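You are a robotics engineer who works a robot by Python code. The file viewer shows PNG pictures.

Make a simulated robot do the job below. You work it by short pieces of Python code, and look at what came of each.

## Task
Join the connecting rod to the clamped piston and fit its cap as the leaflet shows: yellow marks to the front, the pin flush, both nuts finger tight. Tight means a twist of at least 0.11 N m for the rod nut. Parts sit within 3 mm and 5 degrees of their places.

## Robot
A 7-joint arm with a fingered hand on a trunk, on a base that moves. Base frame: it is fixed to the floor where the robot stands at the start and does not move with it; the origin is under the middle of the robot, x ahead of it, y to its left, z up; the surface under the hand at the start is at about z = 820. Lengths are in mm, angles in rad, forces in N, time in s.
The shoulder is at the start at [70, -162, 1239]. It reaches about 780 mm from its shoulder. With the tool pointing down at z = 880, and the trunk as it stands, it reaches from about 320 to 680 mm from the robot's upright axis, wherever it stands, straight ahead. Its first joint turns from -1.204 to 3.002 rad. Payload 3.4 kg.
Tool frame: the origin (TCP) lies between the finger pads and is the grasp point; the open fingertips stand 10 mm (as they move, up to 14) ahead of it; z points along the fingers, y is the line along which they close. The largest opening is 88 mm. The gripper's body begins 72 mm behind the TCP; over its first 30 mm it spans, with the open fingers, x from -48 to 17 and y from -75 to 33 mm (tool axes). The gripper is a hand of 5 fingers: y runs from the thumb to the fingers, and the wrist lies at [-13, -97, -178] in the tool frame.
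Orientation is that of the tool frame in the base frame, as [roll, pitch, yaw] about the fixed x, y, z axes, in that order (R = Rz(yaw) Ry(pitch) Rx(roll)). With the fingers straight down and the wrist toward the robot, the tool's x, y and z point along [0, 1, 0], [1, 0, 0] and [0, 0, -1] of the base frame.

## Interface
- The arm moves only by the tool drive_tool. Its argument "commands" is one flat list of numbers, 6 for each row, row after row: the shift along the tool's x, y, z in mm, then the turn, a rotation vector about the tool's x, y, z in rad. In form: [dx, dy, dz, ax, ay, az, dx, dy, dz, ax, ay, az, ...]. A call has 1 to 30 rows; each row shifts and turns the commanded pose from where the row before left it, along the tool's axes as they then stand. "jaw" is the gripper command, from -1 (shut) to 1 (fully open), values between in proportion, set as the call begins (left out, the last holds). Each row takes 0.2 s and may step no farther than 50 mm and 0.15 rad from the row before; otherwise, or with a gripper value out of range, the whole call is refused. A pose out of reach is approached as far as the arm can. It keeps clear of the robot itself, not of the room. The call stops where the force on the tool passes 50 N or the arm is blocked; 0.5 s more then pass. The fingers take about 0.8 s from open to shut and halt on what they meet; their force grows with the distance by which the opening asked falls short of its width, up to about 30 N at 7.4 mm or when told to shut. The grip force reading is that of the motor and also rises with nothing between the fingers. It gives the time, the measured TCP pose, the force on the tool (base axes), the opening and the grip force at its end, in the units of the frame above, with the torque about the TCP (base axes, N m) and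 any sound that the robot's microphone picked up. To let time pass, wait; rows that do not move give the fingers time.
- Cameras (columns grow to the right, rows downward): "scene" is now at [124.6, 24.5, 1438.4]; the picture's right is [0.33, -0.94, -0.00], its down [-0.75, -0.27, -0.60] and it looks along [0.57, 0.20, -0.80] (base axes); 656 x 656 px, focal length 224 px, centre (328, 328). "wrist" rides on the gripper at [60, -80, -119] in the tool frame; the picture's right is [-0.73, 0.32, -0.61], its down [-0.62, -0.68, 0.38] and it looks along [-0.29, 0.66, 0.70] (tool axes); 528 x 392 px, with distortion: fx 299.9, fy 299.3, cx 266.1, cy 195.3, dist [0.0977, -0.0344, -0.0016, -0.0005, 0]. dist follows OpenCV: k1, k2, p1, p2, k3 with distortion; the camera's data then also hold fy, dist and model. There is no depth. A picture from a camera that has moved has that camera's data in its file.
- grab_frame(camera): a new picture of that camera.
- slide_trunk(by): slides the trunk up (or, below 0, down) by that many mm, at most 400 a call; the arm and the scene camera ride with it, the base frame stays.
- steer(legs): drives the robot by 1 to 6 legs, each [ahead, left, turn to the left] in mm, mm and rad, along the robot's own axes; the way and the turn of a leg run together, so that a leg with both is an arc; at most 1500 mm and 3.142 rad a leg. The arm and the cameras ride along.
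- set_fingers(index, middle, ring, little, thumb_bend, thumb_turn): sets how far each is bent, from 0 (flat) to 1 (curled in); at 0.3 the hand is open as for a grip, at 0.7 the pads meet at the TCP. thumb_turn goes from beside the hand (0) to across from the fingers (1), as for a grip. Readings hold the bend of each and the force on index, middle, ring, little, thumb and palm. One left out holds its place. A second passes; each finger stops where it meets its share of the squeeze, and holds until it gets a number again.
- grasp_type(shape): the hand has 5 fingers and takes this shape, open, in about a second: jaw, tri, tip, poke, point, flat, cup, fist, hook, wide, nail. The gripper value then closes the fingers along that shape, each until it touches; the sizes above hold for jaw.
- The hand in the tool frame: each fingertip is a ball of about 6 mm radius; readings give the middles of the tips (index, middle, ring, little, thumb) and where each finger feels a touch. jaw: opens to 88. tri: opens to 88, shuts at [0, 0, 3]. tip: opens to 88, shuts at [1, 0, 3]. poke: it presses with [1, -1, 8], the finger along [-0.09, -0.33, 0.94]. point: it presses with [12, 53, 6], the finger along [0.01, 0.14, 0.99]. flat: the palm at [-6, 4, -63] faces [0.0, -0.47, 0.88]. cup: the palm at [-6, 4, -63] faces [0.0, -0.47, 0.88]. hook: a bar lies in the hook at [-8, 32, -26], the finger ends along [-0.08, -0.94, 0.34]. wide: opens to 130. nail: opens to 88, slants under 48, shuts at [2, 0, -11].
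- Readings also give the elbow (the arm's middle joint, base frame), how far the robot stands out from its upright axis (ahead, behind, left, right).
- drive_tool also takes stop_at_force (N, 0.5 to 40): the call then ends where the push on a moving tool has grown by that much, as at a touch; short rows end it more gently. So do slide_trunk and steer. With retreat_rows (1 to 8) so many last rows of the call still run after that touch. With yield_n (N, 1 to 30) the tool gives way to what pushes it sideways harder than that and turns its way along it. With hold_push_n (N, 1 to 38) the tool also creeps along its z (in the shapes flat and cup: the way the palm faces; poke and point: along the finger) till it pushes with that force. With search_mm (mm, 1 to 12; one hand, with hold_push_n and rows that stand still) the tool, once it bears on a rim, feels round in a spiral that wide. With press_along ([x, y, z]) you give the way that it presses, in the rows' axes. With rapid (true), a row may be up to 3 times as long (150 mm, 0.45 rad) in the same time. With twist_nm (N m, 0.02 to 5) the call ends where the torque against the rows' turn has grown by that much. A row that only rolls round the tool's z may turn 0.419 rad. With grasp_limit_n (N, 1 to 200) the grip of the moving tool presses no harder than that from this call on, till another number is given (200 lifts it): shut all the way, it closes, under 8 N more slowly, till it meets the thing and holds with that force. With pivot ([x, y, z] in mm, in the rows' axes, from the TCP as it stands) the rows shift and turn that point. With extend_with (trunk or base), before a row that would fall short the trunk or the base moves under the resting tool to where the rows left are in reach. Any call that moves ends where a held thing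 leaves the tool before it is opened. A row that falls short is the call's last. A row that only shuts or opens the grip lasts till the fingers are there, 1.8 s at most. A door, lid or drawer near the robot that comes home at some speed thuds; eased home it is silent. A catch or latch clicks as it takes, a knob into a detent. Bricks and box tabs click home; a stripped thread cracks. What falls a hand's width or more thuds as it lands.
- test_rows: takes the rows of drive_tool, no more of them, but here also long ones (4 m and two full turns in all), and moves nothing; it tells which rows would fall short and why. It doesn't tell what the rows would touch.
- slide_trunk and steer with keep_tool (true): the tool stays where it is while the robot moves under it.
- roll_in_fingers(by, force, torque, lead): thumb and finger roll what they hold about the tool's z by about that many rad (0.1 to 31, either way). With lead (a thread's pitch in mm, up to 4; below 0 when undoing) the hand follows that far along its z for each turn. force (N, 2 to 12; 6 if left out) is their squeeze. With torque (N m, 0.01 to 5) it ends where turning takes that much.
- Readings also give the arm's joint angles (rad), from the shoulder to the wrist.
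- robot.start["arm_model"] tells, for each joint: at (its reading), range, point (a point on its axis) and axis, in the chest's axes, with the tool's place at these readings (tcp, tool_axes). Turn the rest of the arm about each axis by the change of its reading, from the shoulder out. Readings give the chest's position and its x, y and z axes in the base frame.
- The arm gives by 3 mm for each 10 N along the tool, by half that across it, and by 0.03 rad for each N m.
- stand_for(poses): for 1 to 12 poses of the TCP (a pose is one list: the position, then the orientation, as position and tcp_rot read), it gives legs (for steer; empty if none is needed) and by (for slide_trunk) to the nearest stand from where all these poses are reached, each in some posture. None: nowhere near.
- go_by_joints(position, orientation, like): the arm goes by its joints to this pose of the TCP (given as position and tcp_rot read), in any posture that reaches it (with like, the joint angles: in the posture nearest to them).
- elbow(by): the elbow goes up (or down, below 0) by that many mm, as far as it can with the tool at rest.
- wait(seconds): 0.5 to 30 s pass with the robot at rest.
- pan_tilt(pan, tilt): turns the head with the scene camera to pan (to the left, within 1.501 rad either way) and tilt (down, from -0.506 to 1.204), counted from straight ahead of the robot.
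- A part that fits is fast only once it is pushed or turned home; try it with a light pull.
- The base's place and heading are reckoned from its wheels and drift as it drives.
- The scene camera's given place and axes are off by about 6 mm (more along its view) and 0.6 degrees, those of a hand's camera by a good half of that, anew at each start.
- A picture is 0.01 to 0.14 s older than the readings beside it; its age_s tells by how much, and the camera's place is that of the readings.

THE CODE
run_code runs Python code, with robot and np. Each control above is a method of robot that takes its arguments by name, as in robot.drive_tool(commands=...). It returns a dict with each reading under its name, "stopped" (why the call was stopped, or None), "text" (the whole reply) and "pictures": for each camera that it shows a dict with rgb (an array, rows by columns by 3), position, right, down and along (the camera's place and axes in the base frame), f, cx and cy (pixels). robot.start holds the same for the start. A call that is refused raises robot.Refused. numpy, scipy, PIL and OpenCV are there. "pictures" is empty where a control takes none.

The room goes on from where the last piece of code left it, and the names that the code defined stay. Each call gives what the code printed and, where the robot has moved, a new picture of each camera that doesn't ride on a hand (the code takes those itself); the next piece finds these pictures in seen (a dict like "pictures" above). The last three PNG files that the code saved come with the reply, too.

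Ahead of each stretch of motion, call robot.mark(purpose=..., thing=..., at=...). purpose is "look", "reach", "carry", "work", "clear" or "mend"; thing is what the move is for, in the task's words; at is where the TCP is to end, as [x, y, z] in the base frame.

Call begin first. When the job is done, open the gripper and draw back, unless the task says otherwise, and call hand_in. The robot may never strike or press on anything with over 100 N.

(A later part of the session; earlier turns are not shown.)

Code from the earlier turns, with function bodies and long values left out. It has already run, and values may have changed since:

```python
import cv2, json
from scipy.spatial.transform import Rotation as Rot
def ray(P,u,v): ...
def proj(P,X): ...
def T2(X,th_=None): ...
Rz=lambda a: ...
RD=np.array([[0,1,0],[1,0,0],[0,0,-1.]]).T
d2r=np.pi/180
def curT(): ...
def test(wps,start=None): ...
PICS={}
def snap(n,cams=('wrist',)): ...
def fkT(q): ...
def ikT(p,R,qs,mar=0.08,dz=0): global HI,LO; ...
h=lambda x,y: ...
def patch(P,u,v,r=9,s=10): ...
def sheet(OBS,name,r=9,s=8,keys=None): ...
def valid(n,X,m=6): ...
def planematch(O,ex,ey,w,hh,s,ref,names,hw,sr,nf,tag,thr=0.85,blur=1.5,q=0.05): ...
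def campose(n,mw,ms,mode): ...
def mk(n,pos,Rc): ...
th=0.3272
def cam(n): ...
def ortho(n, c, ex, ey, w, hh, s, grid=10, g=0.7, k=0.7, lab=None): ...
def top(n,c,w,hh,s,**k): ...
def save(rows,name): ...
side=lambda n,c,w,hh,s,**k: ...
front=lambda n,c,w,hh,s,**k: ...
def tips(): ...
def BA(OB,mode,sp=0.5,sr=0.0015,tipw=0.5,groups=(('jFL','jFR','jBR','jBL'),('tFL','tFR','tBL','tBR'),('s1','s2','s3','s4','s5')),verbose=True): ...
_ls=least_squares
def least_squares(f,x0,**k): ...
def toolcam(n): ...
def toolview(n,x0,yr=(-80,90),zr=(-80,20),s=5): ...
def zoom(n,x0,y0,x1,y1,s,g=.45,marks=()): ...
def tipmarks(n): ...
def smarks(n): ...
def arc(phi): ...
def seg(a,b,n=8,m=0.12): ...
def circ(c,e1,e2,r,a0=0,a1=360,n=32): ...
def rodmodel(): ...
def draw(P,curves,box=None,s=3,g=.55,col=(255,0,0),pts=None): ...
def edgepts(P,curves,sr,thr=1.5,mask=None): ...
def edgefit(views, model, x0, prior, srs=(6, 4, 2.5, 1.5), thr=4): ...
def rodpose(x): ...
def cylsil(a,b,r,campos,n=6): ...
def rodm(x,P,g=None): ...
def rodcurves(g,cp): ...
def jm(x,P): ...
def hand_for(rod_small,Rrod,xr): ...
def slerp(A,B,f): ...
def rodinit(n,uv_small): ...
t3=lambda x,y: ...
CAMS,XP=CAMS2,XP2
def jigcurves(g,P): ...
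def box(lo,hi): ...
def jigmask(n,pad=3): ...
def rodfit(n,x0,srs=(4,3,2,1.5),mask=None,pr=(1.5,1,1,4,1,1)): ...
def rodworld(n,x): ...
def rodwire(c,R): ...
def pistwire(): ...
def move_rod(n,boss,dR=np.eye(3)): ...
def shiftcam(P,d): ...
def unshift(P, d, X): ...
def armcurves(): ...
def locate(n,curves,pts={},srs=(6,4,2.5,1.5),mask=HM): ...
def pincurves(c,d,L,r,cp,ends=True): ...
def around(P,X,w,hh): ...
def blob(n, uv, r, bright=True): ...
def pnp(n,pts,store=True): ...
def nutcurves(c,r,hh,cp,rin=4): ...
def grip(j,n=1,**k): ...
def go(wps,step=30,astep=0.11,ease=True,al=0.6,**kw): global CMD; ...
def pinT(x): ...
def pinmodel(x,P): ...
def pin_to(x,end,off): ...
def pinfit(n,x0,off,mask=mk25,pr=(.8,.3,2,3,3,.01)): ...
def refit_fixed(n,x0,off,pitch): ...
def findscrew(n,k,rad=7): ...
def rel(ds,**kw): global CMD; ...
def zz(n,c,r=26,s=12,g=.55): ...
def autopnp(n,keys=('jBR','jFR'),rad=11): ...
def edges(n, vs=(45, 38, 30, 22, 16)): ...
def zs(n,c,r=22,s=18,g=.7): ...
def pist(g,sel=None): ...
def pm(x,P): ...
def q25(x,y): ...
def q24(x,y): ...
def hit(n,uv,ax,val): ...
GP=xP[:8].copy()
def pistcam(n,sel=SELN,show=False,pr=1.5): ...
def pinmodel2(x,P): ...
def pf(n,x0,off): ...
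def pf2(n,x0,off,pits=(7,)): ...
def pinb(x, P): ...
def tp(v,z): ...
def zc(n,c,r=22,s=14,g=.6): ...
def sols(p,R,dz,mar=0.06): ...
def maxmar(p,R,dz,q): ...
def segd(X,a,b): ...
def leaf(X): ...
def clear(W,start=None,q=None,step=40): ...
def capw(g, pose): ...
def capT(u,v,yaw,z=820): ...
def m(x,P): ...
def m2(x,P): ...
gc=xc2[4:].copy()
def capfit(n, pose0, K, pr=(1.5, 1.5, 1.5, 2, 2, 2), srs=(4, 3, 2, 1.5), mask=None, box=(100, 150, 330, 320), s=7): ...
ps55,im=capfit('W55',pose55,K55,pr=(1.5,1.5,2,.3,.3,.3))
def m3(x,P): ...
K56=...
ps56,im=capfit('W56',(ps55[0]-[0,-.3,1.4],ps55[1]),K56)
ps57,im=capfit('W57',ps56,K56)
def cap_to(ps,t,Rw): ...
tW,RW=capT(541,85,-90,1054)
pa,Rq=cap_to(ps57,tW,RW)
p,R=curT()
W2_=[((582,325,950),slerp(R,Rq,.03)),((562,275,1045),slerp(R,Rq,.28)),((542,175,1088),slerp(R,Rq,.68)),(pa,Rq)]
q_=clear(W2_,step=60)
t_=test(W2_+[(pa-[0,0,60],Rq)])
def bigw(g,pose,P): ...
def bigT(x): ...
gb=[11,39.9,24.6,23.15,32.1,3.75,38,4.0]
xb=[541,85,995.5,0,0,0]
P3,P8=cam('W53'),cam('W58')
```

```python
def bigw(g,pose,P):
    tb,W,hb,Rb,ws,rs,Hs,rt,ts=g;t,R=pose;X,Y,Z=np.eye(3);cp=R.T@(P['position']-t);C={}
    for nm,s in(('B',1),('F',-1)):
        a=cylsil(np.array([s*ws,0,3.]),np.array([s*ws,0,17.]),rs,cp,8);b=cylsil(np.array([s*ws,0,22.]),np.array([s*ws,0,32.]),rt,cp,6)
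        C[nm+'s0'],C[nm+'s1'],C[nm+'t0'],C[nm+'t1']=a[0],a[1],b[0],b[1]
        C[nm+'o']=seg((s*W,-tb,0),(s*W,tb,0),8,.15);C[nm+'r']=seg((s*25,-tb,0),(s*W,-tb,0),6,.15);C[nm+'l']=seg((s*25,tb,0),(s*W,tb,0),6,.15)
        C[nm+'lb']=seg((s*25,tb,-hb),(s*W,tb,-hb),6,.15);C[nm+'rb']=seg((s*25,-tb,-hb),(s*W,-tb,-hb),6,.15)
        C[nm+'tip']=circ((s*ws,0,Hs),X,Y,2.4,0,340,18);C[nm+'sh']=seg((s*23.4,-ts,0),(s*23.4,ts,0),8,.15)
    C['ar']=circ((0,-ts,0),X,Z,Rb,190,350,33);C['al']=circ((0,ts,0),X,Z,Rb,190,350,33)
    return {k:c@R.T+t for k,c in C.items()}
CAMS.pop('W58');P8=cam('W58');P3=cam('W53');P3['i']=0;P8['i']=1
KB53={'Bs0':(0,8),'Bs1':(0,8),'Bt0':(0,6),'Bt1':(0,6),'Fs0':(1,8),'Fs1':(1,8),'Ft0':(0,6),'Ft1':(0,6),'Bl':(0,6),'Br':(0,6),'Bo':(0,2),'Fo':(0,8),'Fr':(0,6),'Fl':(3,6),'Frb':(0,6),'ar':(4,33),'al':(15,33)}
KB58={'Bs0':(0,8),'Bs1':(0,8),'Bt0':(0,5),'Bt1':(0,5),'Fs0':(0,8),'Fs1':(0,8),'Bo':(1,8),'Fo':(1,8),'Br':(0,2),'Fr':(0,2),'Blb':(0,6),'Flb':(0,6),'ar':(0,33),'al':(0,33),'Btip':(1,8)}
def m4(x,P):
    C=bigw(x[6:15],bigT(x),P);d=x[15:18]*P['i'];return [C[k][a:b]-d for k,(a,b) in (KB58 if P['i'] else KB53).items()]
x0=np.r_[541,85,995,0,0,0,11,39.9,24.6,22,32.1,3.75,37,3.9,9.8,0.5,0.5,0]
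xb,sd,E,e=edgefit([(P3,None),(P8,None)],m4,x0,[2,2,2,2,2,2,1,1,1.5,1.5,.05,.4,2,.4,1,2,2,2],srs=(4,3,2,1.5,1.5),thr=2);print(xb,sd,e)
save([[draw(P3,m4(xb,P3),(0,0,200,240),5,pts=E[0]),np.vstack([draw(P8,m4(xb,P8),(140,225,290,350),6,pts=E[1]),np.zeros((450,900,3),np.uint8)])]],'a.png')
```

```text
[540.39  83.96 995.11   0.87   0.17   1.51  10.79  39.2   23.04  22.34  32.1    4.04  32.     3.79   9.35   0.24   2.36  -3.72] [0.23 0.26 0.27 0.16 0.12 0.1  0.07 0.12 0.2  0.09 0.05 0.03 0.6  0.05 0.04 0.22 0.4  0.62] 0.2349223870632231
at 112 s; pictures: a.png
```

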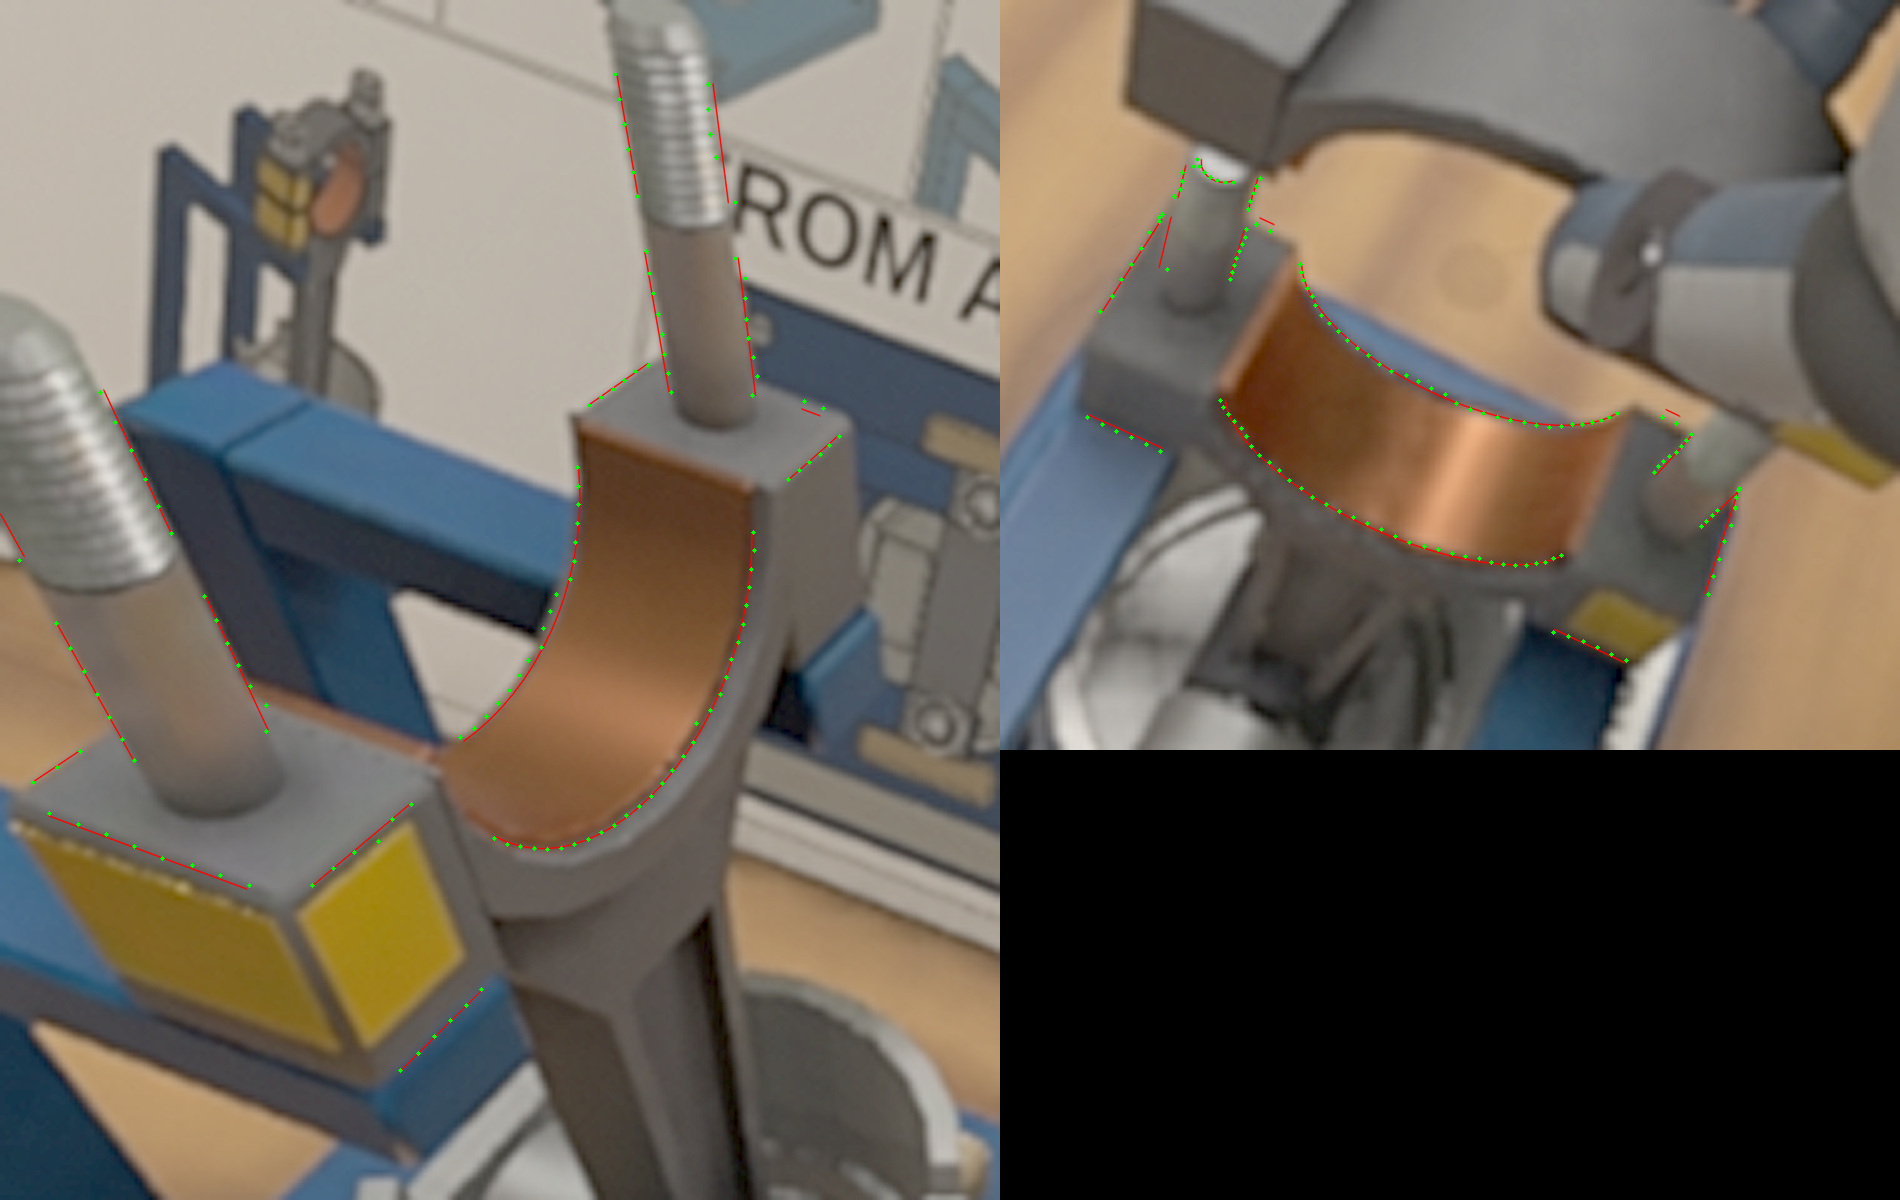

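```python
CAMS.pop('W58',None);P8=cam('W58')
pts={'tFL':t3(503,609),'tBL':t3(371,542),'tFR':t3(660,409),'tBR':t3(559,356),'lTR':t3(110,688),'lBR':t3(271,844)}
pts={k:blob('W58',v,5) if k[0]=='t' else v for k,v in pts.items()}
for k in pts: print(k,np.round(pts[k],1),proj(P8,T2(XP[k]))[0])
arms=[seg((540.75+s*g,100,970.9),(540.75+s*g,140,970.9),10,0) for s in(1,-1) for g in(24.6,39.55)]
C=pist(GP)
save([[draw(P8,arms+list(C.values()),(80,270,280,392),9)]],'a.png')
save([[zoom('W58',100,100,240,220,9,.6,marks=list(pts.values()))]],'b.png')
```

```text
tFL [167.1 202.3] [165.65 204.05]
tBL [123.3 180.2] [121.88 182.01]
tFR [219.5 133.9] [218.8  136.95]
tBR [186.3 116.6] [185.09 119.  ]
lTR [ 36.3 229. ] [ 34.41 231.43]
lBR [ 90. 281.] [ 87.43 283.33]
at 112 s; pictures: a.png, b.png
```

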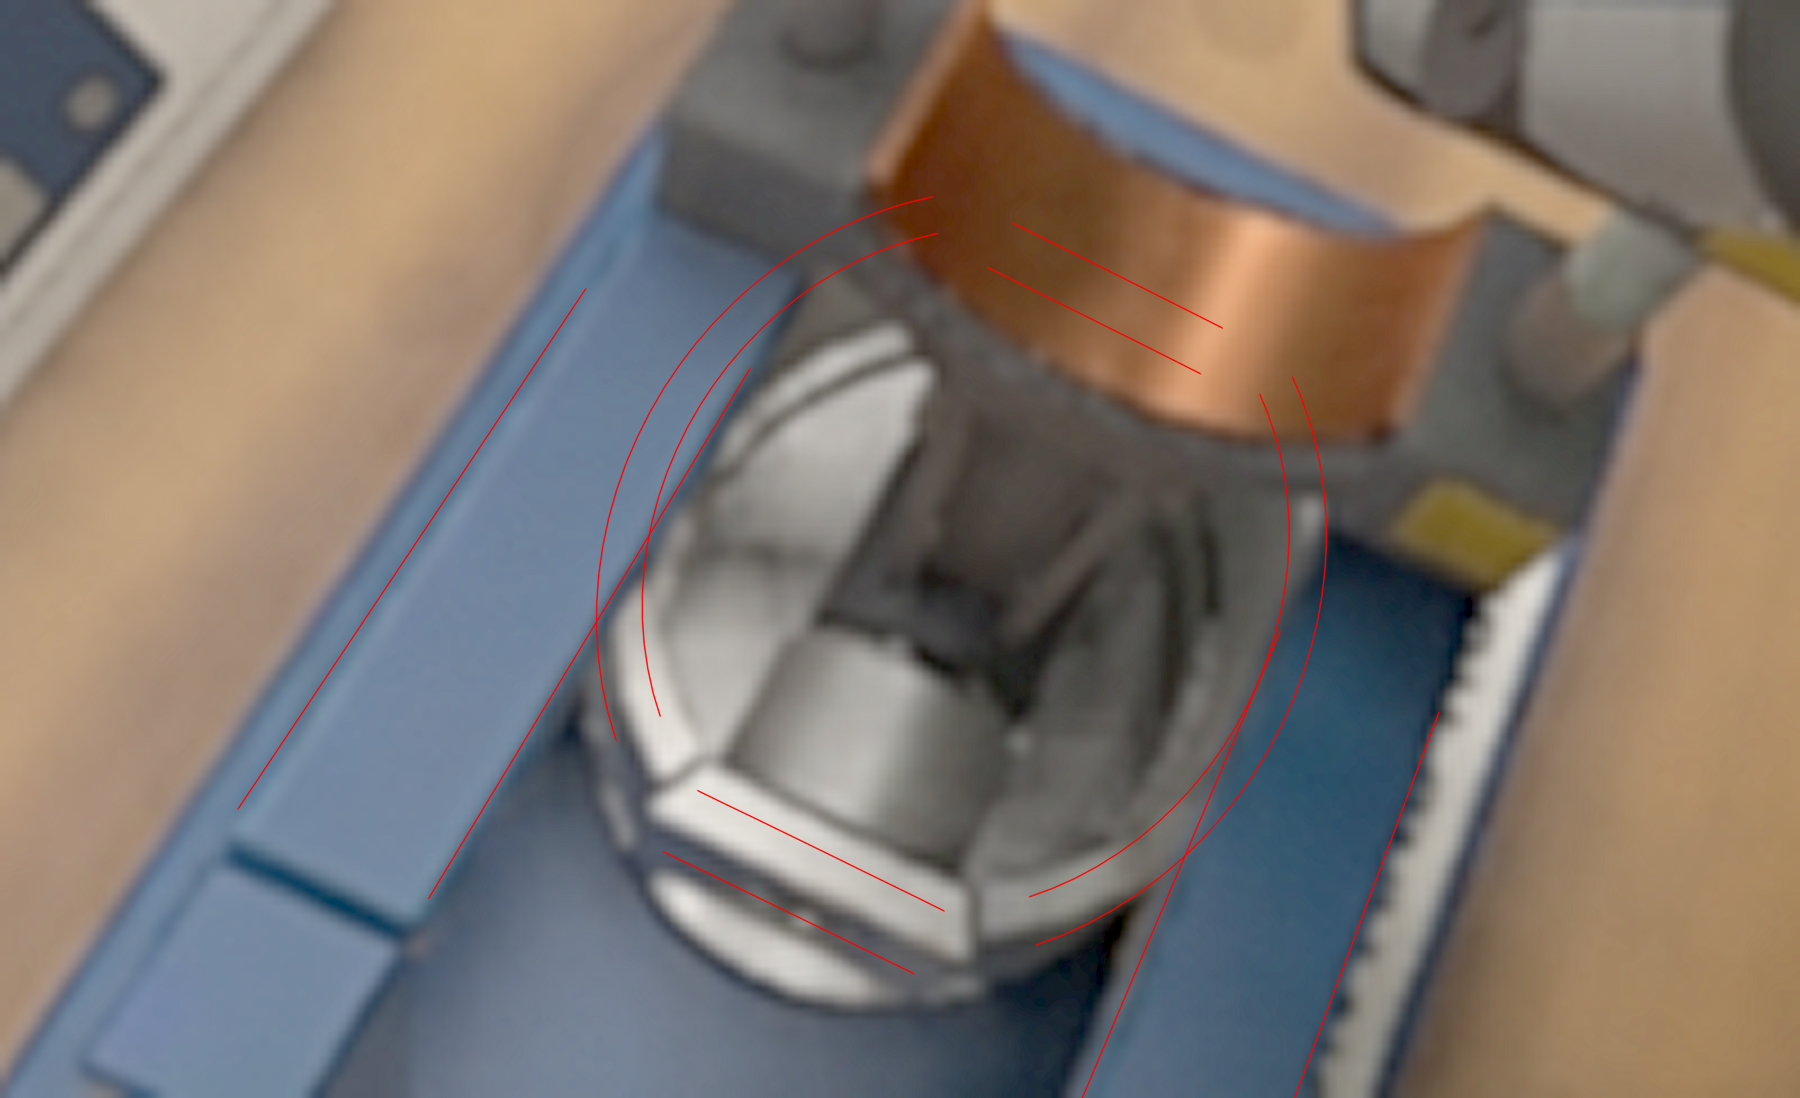

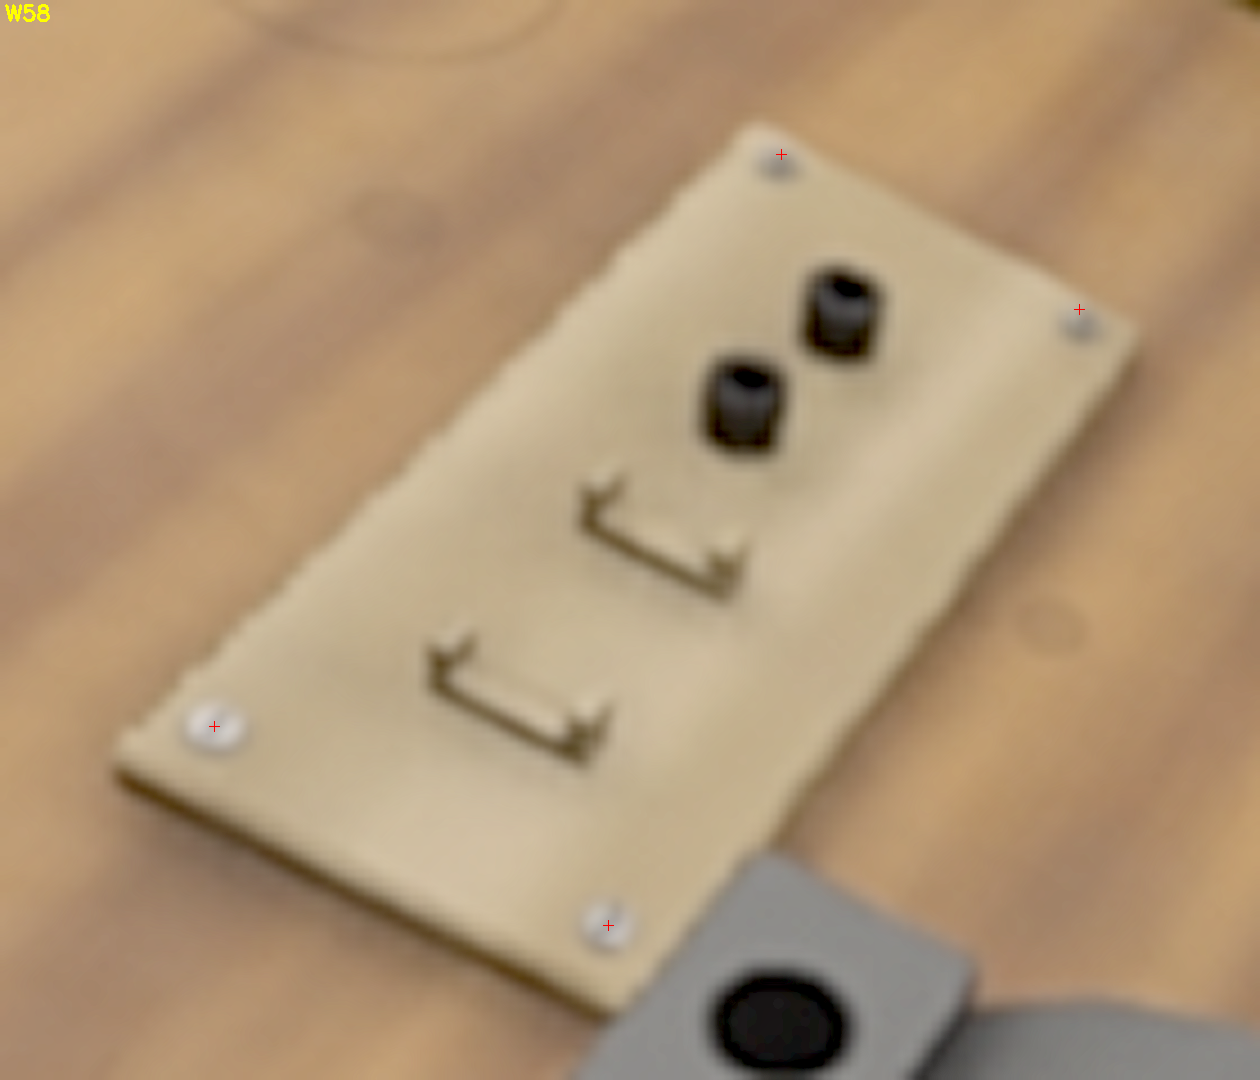

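```python
def edgefit2(views,model,x0,prior,extra=None,srs=(4,2.5,1.5),thr=2):
    x=np.array(x0,float);x0=x.copy();prior=np.array(prior,float)
    for sr in srs:
        E=[edgepts(P,model(x,P),sr,thr,m) for P,m in views]
        def f(x):
            res=[]
            for (P,m),e in zip(views,E):
                if not e: continue
                C=model(x,P);X=np.array([C[a][b] for a,b,_,_ in e]);res.append(((proj(P,X)-np.array([t[2] for t in e]))*np.array([t[3] for t in e])).sum(1)/.5)
            r=np.concatenate(res);r=np.sign(r)*np.sqrt(2.25*np.log1p(r*r/2.25))
            return np.r_[r,(x-x0)/prior,extra(x) if extra else []]
        r=_ls(f,x,x_scale=prior);x=r.x
    sd=np.sqrt(np.diag(np.linalg.inv(r.jac.T@r.jac)));return x,sd,[np.array([t[2] for t in e]) for e in E],np.median(np.abs(r.fun))*.5
def uncam(X,P,d): # world points as seen by the camera shifted by d (mm, deg), expressed for the unshifted camera
    return P['position']+(np.array(X)-P['position']-d[:3])@Rot.from_rotvec(np.array(d[3:6])*d2r).as_matrix()
pts.update(tFR=(219.4,135.6),tBR=(186.0,117.6))
KP58={'Lo':(0,10),'Li':(0,10),'Bo':(22,27),'Bi':(22,27),'Fo':(0,4),'Fi':(0,4)}
def m5(x,P):
    C=bigw(x[6:15],bigT(x),P);d=x[15+6*P['i']:21+6*P['i']];M=[C[k][a:b] for k,(a,b) in (KB58 if P['i'] else KB53).items()]
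    C=pist(GP);M+=[C[k][a:b] for k,(a,b) in (KP58 if P['i'] else {'Fo':(3,27),'Fi':(3,27),'Bo':(0,13),'Bi':(0,13),'Ro':(0,10),'Ri':(2,10)}).items()]
    if P['i']: M+=[arms[0][:3],arms[0][7:],arms[2][6:],arms[3]]
    return [uncam(c,P,d) for c in M]
pts53={'jBR':blob('W53',h(481,497),7),'lTR':h(489,201),'lBR':h(442,361)}
def ex(x):
    return np.r_[np.ravel([(proj(P8,uncam([T2(XP[k])],P8,x[21:27]))[0]-uv)/.35 for k,uv in pts.items()]),np.ravel([(proj(P3,uncam([T2(XP[k])],P3,x[15:21]))[0]-uv)/.4 for k,uv in pts53.items()])]
P3['i']=0;P8['i']=1
KB58.pop('Bs0',None);KB58['Btip']=(1,8)
x0=np.r_[540.6,84.3,995,0.5,0,1,11,39.8,23.5,22.3,32.1,4,36,3.8,9.4,0,0,0,0,0,0,0.8,2.7,0,0,0,0]
xb,sd,E,e=edgefit2([(P3,None),(P8,None)],m5,x0,[2,2,2,2,2,2,.5,.5,1.5,1.5,.15,.4,2,.4,1,1,1,1,.2,.2,.2,2,2,2,.4,.4,.4],ex,srs=(3,2,1.5,1.5))
print(xb[:6],sd[:6]);print(xb[6:15]);print(xb[15:21],xb[21:],sd[21:],e,ex(xb)*.35)
save([[draw(P3,m5(xb,P3),(0,0,220,300),4,pts=E[0]),draw(P8,m5(xb,P8),(120,220,300,370),8,pts=E[1])[:,:1000]]],'a.png')
```

```text
[540.07  83.24 995.42   0.9    0.06   1.81] [0.14 0.17 0.25 0.18 0.14 0.11]
[10.89 39.87 21.94 21.87 31.98  3.96 33.74  3.87  9.28]
[ 1.16  0.13  0.17 -0.11  0.21  0.18] [-1.02  0.98 -2.05  0.17 -0.29 -0.04] [0.43 0.46 0.48 0.08 0.09 0.05] 0.2605393969430617 [-0.08  0.12 -0.04  0.29  0.52 -0.18  0.14 -0.02 -0.14  0.3  -0.62  0.42 -0.1   0.07 -0.22 -0.03  0.3  -0.23]
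at 112 s; pictures: a.png
```

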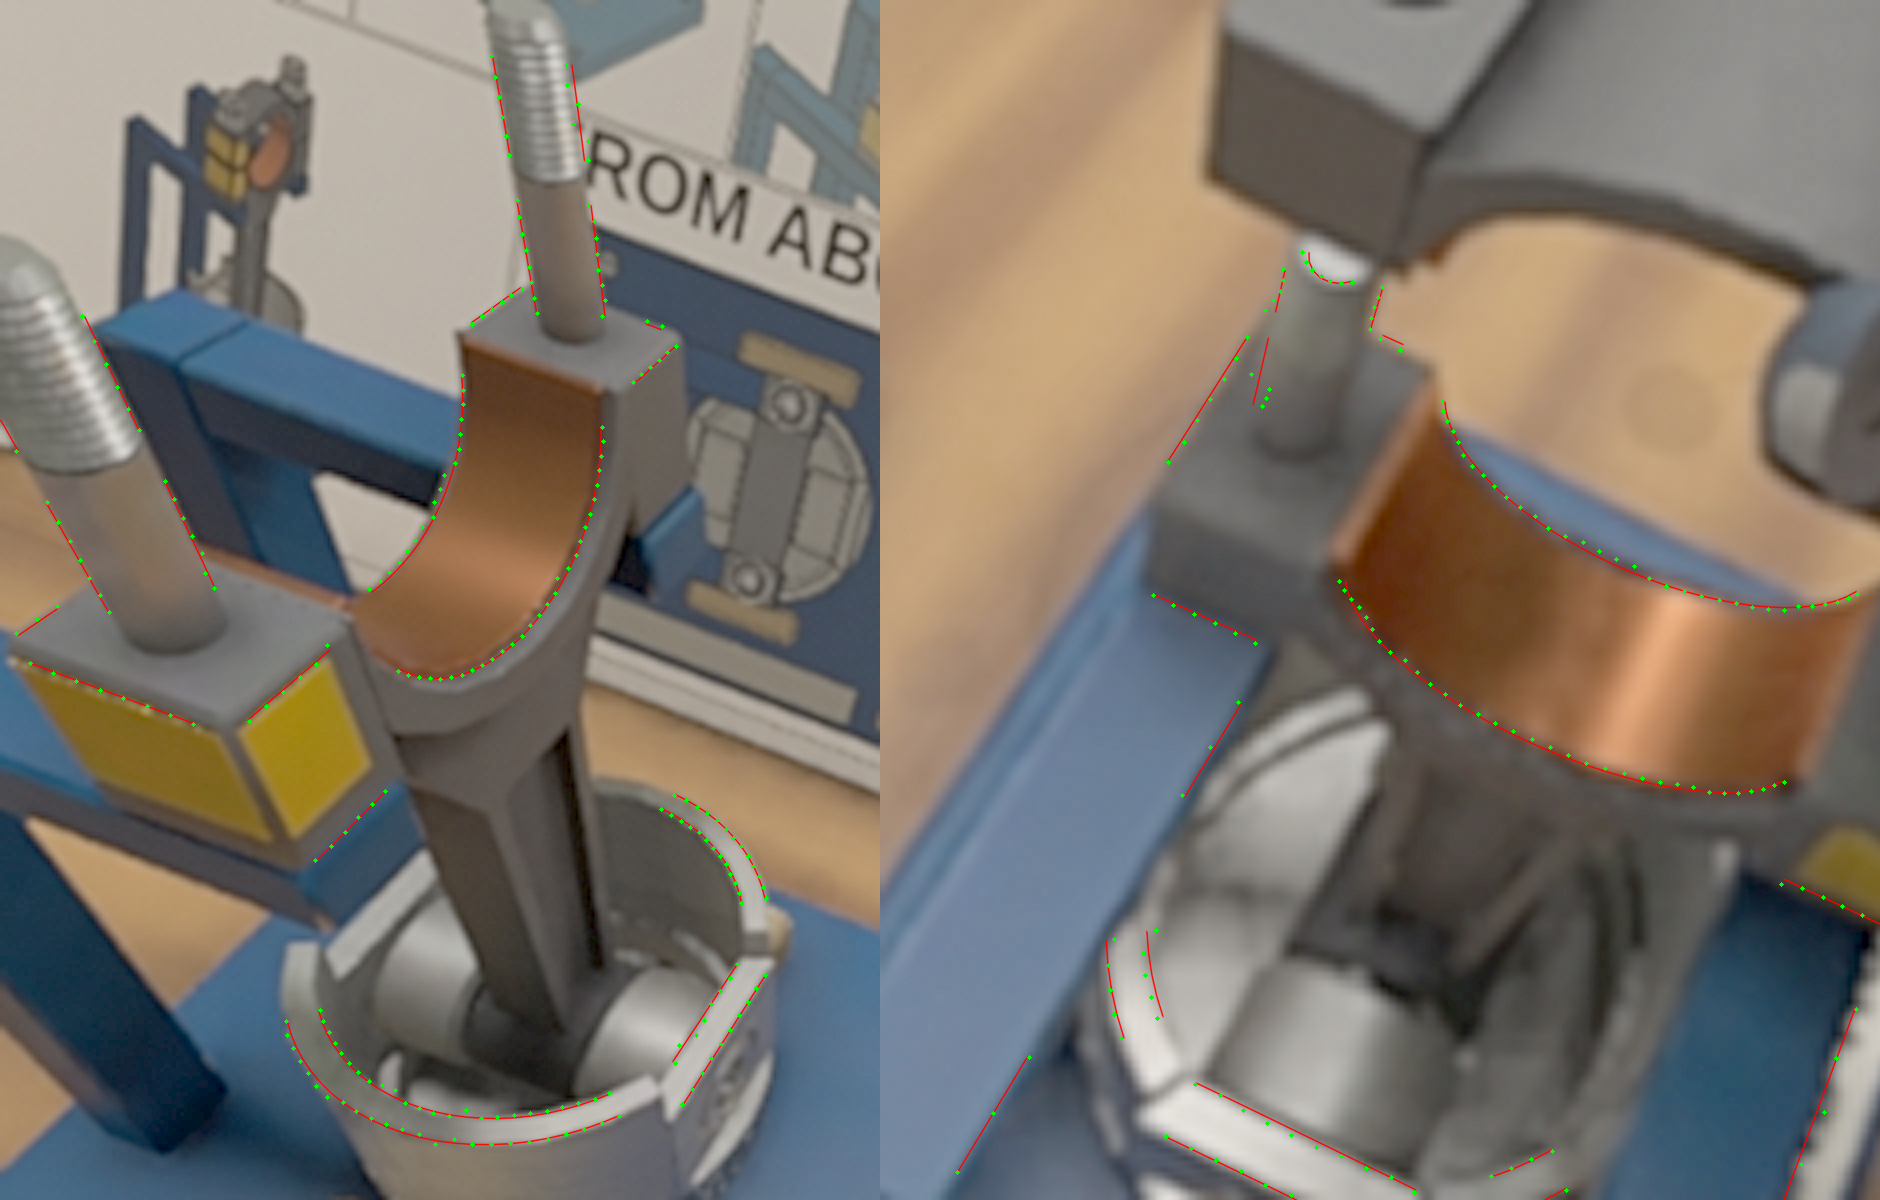

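```python
def ymark(zm,xm): return [seg((-28,-gc[1],zm),(xm+.5,-gc[1],zm),8,0),seg((xm,-gc[1],zm+1),(xm,-gc[1],zm+3.5),3,0)]
T=toolcam('W56');t,Rl=ps55[0]-[0,-.3,1.4],ps55[1]
def onface(n,uv,ps):
    o,d=ray(toolcam(n),*uv);o,d=ps[1].T@(o-ps[0]),ps[1].T@d;return o+d*(-gc[1]-o[1])/d[1]
print(onface('W56',(100+1285/7-.4,150+1080/7-.4),ps56),onface('W57',(100+1310/7-.4,150+1097/7-.4),ps57))
ps56b,_=capfit('W56',(ps56[0],ps55[1]),K56,pr=(1.5,1.5,1,.1,.1,.5))
print(onface('W56',(100+1285/7-.4,150+1080/7-.4),ps56b))
save([[zoom(n,262,288,296,314,18,.7) for n in('W56','W57','W58')]],'a.png')
```

```text
[-38.94 -10.92   0.41] [-40.57 -10.92  -0.42]
W56 cap shift [ 0.07  0.07  0.17  0.   -0.02 -0.32] sd [0.08 0.24 0.38 0.09 0.1  0.22] 0.19 centre in tool [ 0.31  0.05 27.34]
[-39.16 -10.92   0.36]
at 112 s; pictures: a.png
```

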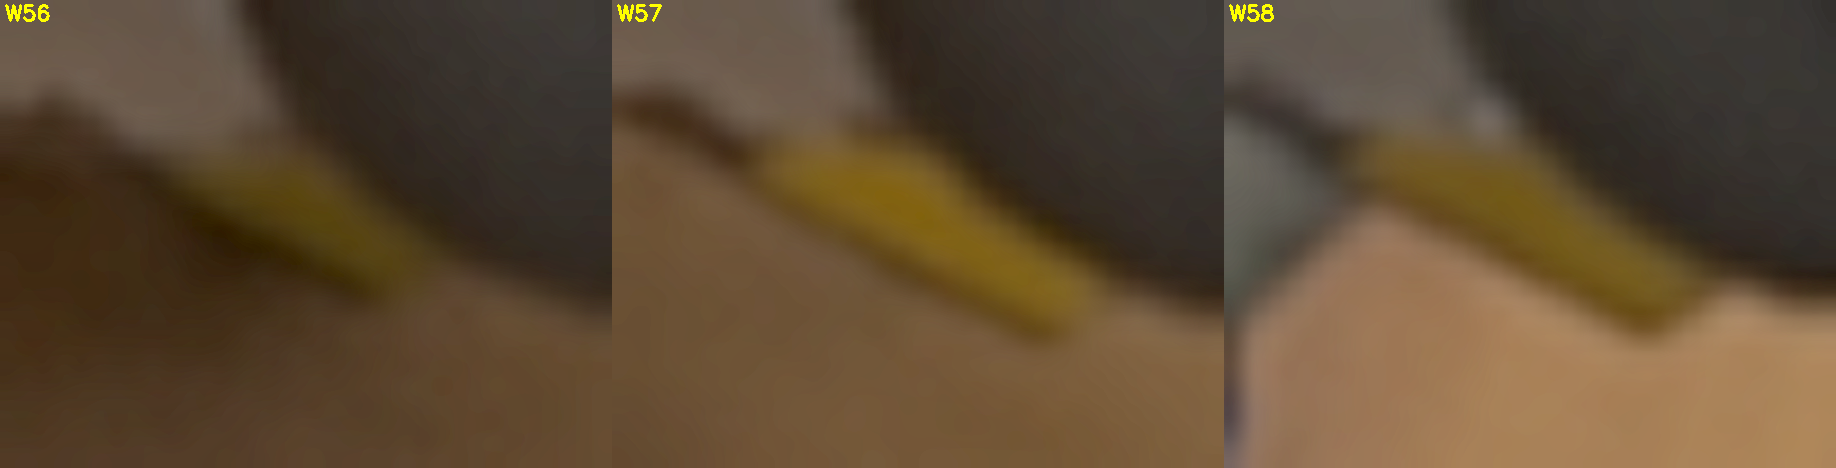

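```python
def capfit2(n,pose0,K,pr=(1,.7,.6,2,4,2),x0=np.zeros(6),srs=(4,3,2,1.5),box=(140,180,310,330),s=8,yel=True):
    T=toolcam(n);t0,R0=pose0;pv=np.array([0,0,2.5])
    def ps(x): Q=Rot.from_rotvec(x[3:]*d2r).as_matrix();return pv+Q@(t0-pv)+x[:3],Q@R0
    def mm(x,P):
        t,R=ps(x);C=capw(gc,(t,R));M=[C[k][a:b] for k,(a,b) in K.items()]
        if yel: M+=[seg((-30,-gc[1],.2),(-38,-gc[1],.2),8,0)@R.T+t,seg((-39.6,-gc[1],1),(-39.6,-gc[1],2.5),3,0)@R.T+t]
        return M
    x,sd,E,e=edgefit([(T,None)],mm,x0,pr,srs=srs,thr=2);print(n,'cap shift',x,'sd',sd,round(e,2))
    return ps(x),x,draw(T,mm(x,T),box,s,pts=E[0])
K58=dict(K56);K58['Lvi']=(0,5)
_,x_,_=capfit2('W56',ps56b,K56)
_,x_,_=capfit2('W57',ps56b,K56)
ps58,x58,im=capfit2('W58',ps56b,K56,x0=x_)
def handtrue(n,d):
    P=cam(n);p,R=PICS[n]['tcp'];p,R=Rz(-th)@p,Rz(-th)@R;Q=Rot.from_rotvec(np.array(d[3:6])*d2r).as_matrix()
    return P['position']+d[:3]+Q@(p-P['position']),Q@R
ph,Rh=handtrue('W58',xb[21:27]);tR,RR=bigT(xb);print('true hand',ph)
def report(ps,ph,Rh):
    t,R=ph+Rh@ps[0],Rh@ps[1];Rl=RR.T@R@capT(0,0,-90)[1].T
    print('cap in rod frame: centre',RR.T@(t-tR),'rot',np.degrees(Rot.from_matrix(Rl).as_rotvec()),'holes',[RR.T@(t+R@[s*32.05,0,0]-tR)-[s*32.05,0,0] for s in(1,-1)])
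report(ps58,ph,Rh)
save([[im]],'a.png')
```

```text
W56 cap shift [ 0.04  0.07 -0.04 -0.14 -0.18 -0.14] sd [0.08 0.13 0.25 0.23 0.31 0.17] 0.16
W57 cap shift [-0.27  0.02  0.63  0.46 -3.47  2.  ] sd [0.11 0.14 0.26 0.27 0.43 0.23] 0.23
W58 cap shift [ 0.39  0.07  1.19  0.71 -4.82  2.53] sd [0.12 0.15 0.27 0.27 0.46 0.24] 0.18
true hand [ 531.26   83.69 1080.42]
cap in rod frame: centre [-0.33  1.58 57.79] rot [-0.08  1.61 -3.18] holes [array([-0.39, -0.2 , 56.89]), array([-0.26,  3.35, 58.68])]
at 112 s; pictures: a.png
```

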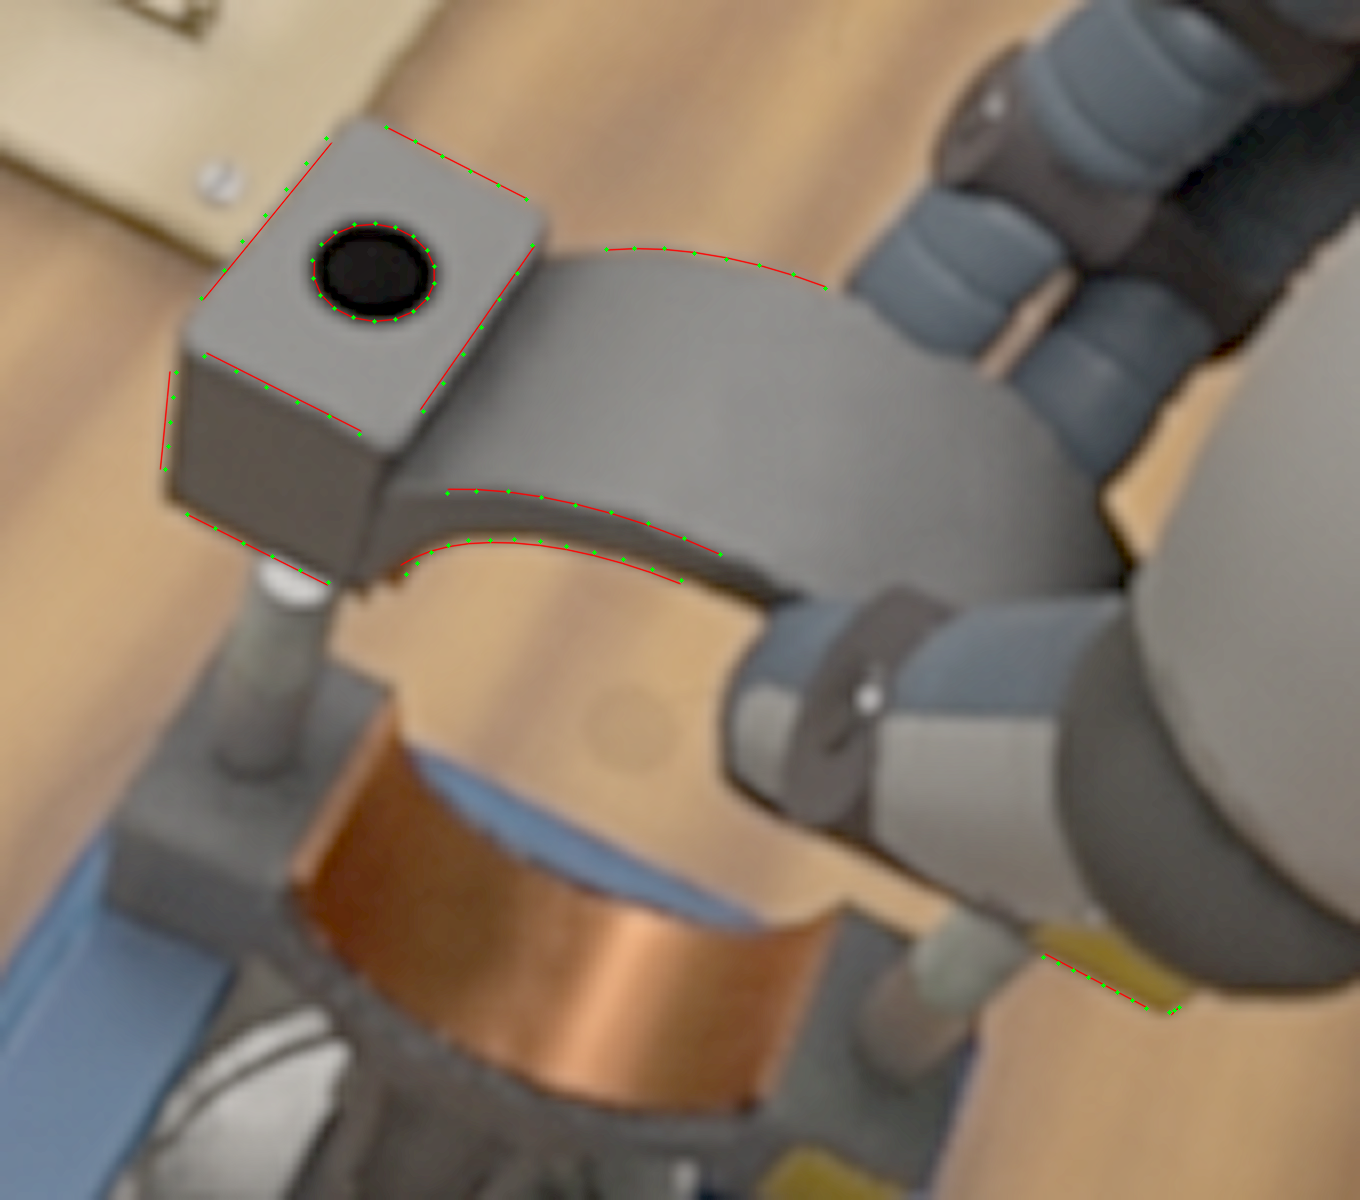

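```python
def movetrue(ph,Rh,pt,Rt):
    # reading-frame target that makes the same relative move as true pose -> true target
    p,R=curT();return p+R@(Rh.T@(pt-ph)),R@Rh.T@Rt
RCW=capT(0,0,-90)[1]
pt,Rt=cap_to(ps58,tR+RR@[0,0,41.5],RR@RCW)
pr_,Rr_=movetrue(ph,Rh,pt,Rt);print(pt,pr_)
test([(pr_,Rr_),(pr_-[0,0,42],Rr_)])
CMD=None
r=go([(pr_,Rr_)],step=8,astep=0.03)
snap('59',('wrist','scene'))
save([[zoom('W59',135,185,305,392,7,.6)]],'a.png')
```

```text
[ 530.86   81.83 1063.86] [ 531.17   80.38 1066.24]
every row is in reach
fingertips at the last pose, as now bent (base frame): [[489.0, 239.0, 1022.0], [477.0, 234.0, 1017.0], [438.0, 237.0, 1066.0], [428.0, 234.0, 1066.0], [472.0, 264.0, 1021.0]]
stop: None | pos [ 531.01   80.4  1065.6 ] rot(deg vs down) [ 17.42 -16.08 -85.37] | F [-0.28  0.1  -0.6 ] T [0.02 0.02 0.  ] | w 16.5 gf 14.2 [6.8, 7.1, 0.0, 0.0, 13.9, 0.1] | q [2.286, -0.019, -2.37, 1.819, -1.36, 1.358, -0.024] chest z 1206.1 t 113.4
    touch : [[7.6, 9.6, 2.8], [-7.0, 9.7, 2.4], None, None, [0.2, -12.0, 2.1]]
    joints allow a turn about the tool's z of : [3.316, -2.618]
at 113 s; pictures: scene, a.png
```

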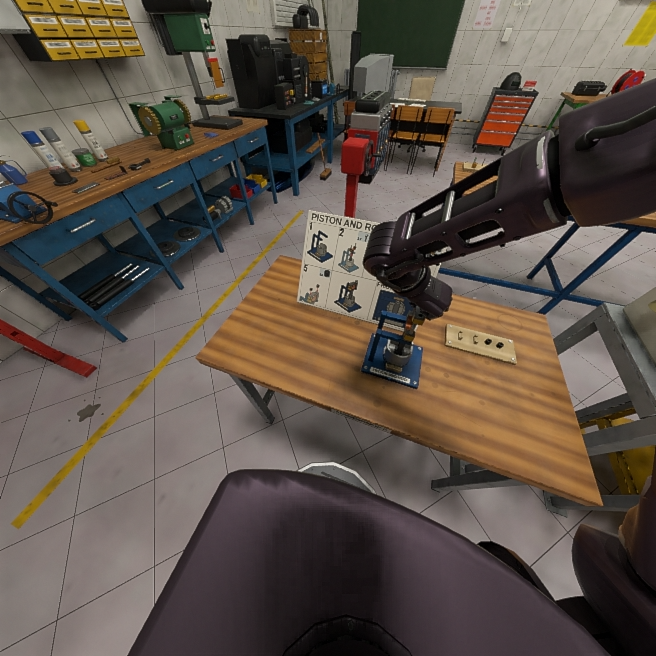

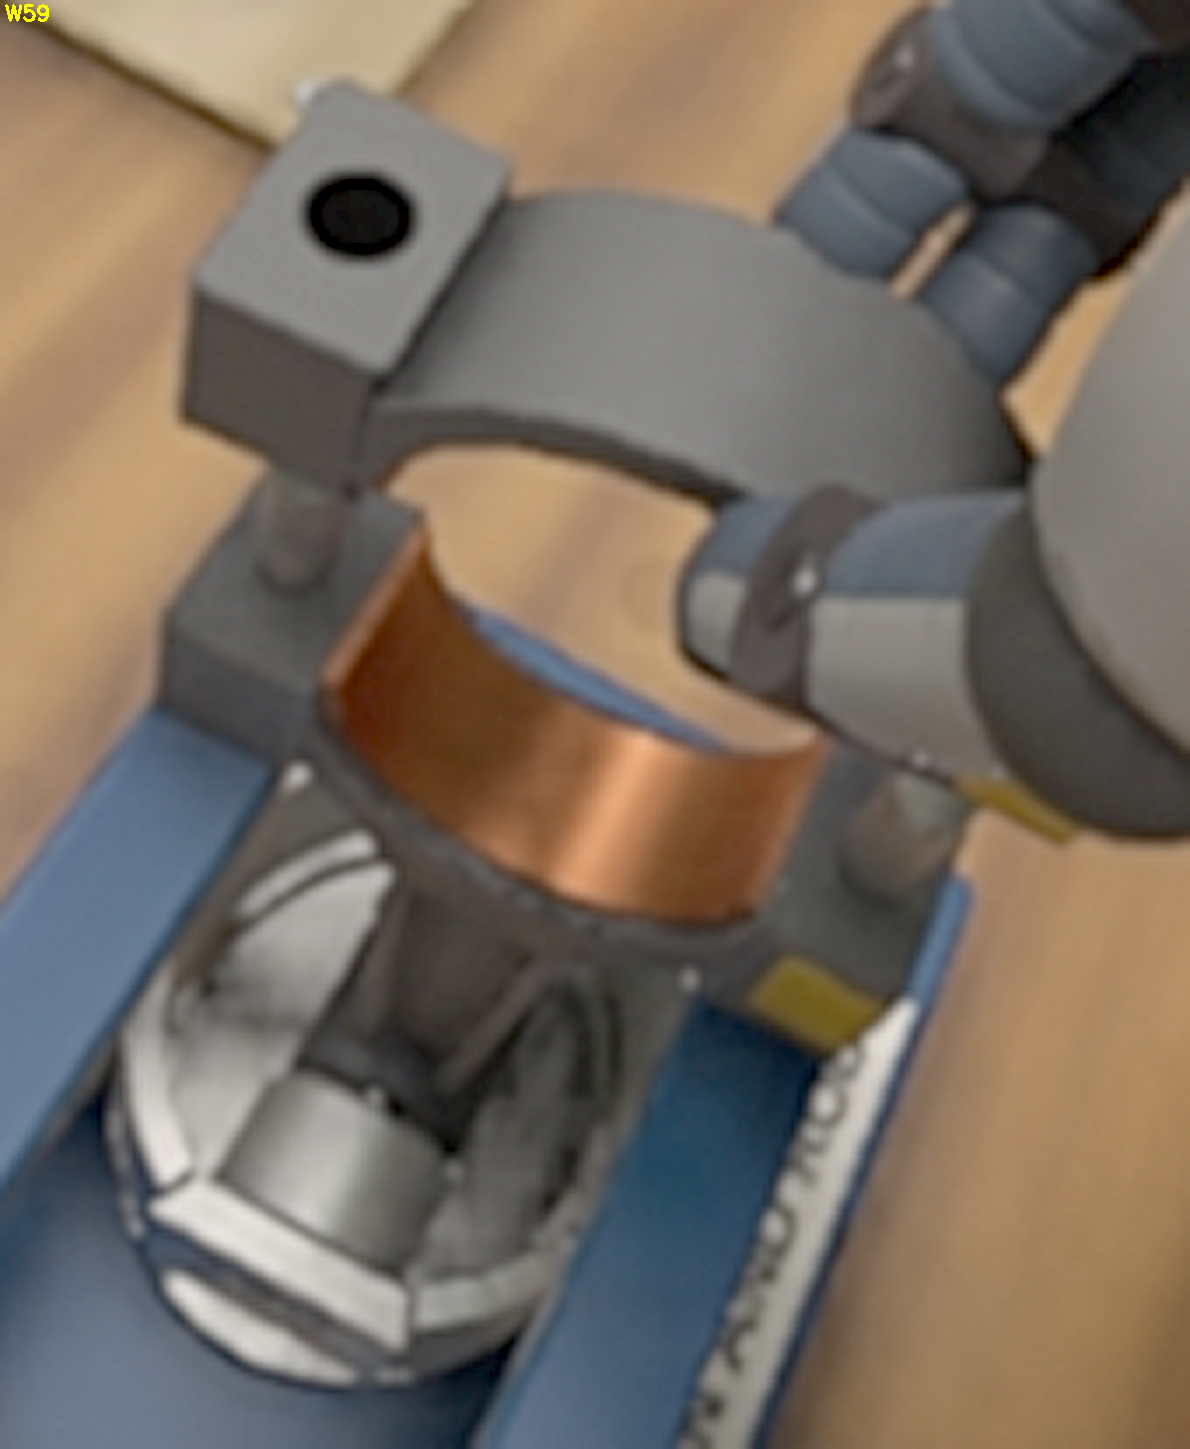

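```python
GB=xb[6:15].copy();D58=xb[21:27].copy()
KB59={'Bs1':(0,5),'Fs0':(0,5),'Fs1':(0,5),'Bo':(2,8),'Fo':(3,8),'Blb':(0,6),'Flb':(0,6),'ar':(3,33),'al':(0,33)}
def rodcam(n,d0,K=KB59,static=True,pr=(1.2,1.2,1.2,.15,.15,.15)):
    CAMS.pop(n,None);P=cam(n)
    def mm(d,P):
        C=bigw(GB,(tR,RR),P);M=[C[k][a:b] for k,(a,b) in K.items()]
        if static:
            C=pist(GP);M+=[C[k][a:b] for k,(a,b) in KP58.items()]+[arms[0][:3],arms[0][7:],arms[2][6:],arms[3]]
        return [uncam(c,P,d) for c in M]
    d,sd,E,e=edgefit2([(P,None)],mm,d0,pr,srs=(4,2.5,1.5,1.5));print(n,d,sd,round(e,2))
    return d,draw(P,mm(d,P),(140,180,310,392),5,pts=E[0])
d58,_=rodcam('W58',D58)
d59,im1=rodcam('W59',D58)
ps59,x59,im=capfit2('W59',ps56b,K56,x0=x58,box=(140,180,310,392),s=5)
ph,Rh=handtrue('W59',d59);print(ph);report(ps59,ph,Rh)
S=cam('S59');t_,R_=ph+Rh@ps59[0],Rh@ps59[1]
save([[im1,im]],'a.png')
save([[zoom('S59',392,295,442,355,16,.7),draw(S,list(capw(gc,(t_,R_)).values())+[c for k,c in bigw(GB,(tR,RR),S).items() if k[0]=='F'],(392,295,442,355),16,.7)]],'b.png')
```

```text
W58 [-0.82  1.41 -2.17  0.08 -0.28 -0.12] [0.39 0.36 0.34 0.07 0.08 0.09] 0.25
W59 [ 0.5   1.4  -2.46 -0.1  -0.14 -0.21] [0.35 0.35 0.32 0.06 0.08 0.09] 0.26
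W59 cap shift [-0.1   0.22  1.37  0.9  -4.81  0.92] sd [0.11 0.14 0.25 0.28 0.44 0.23] 0.17
[ 531.55   81.6  1063.26]
cap in rod frame: centre [ 0.23 -0.32 40.54] rot [-0.16  0.13  1.33] holes [array([ 0.22,  0.43, 40.47]), array([ 0.23, -1.06, 40.62])]
at 113 s; pictures: a.png, b.png
```

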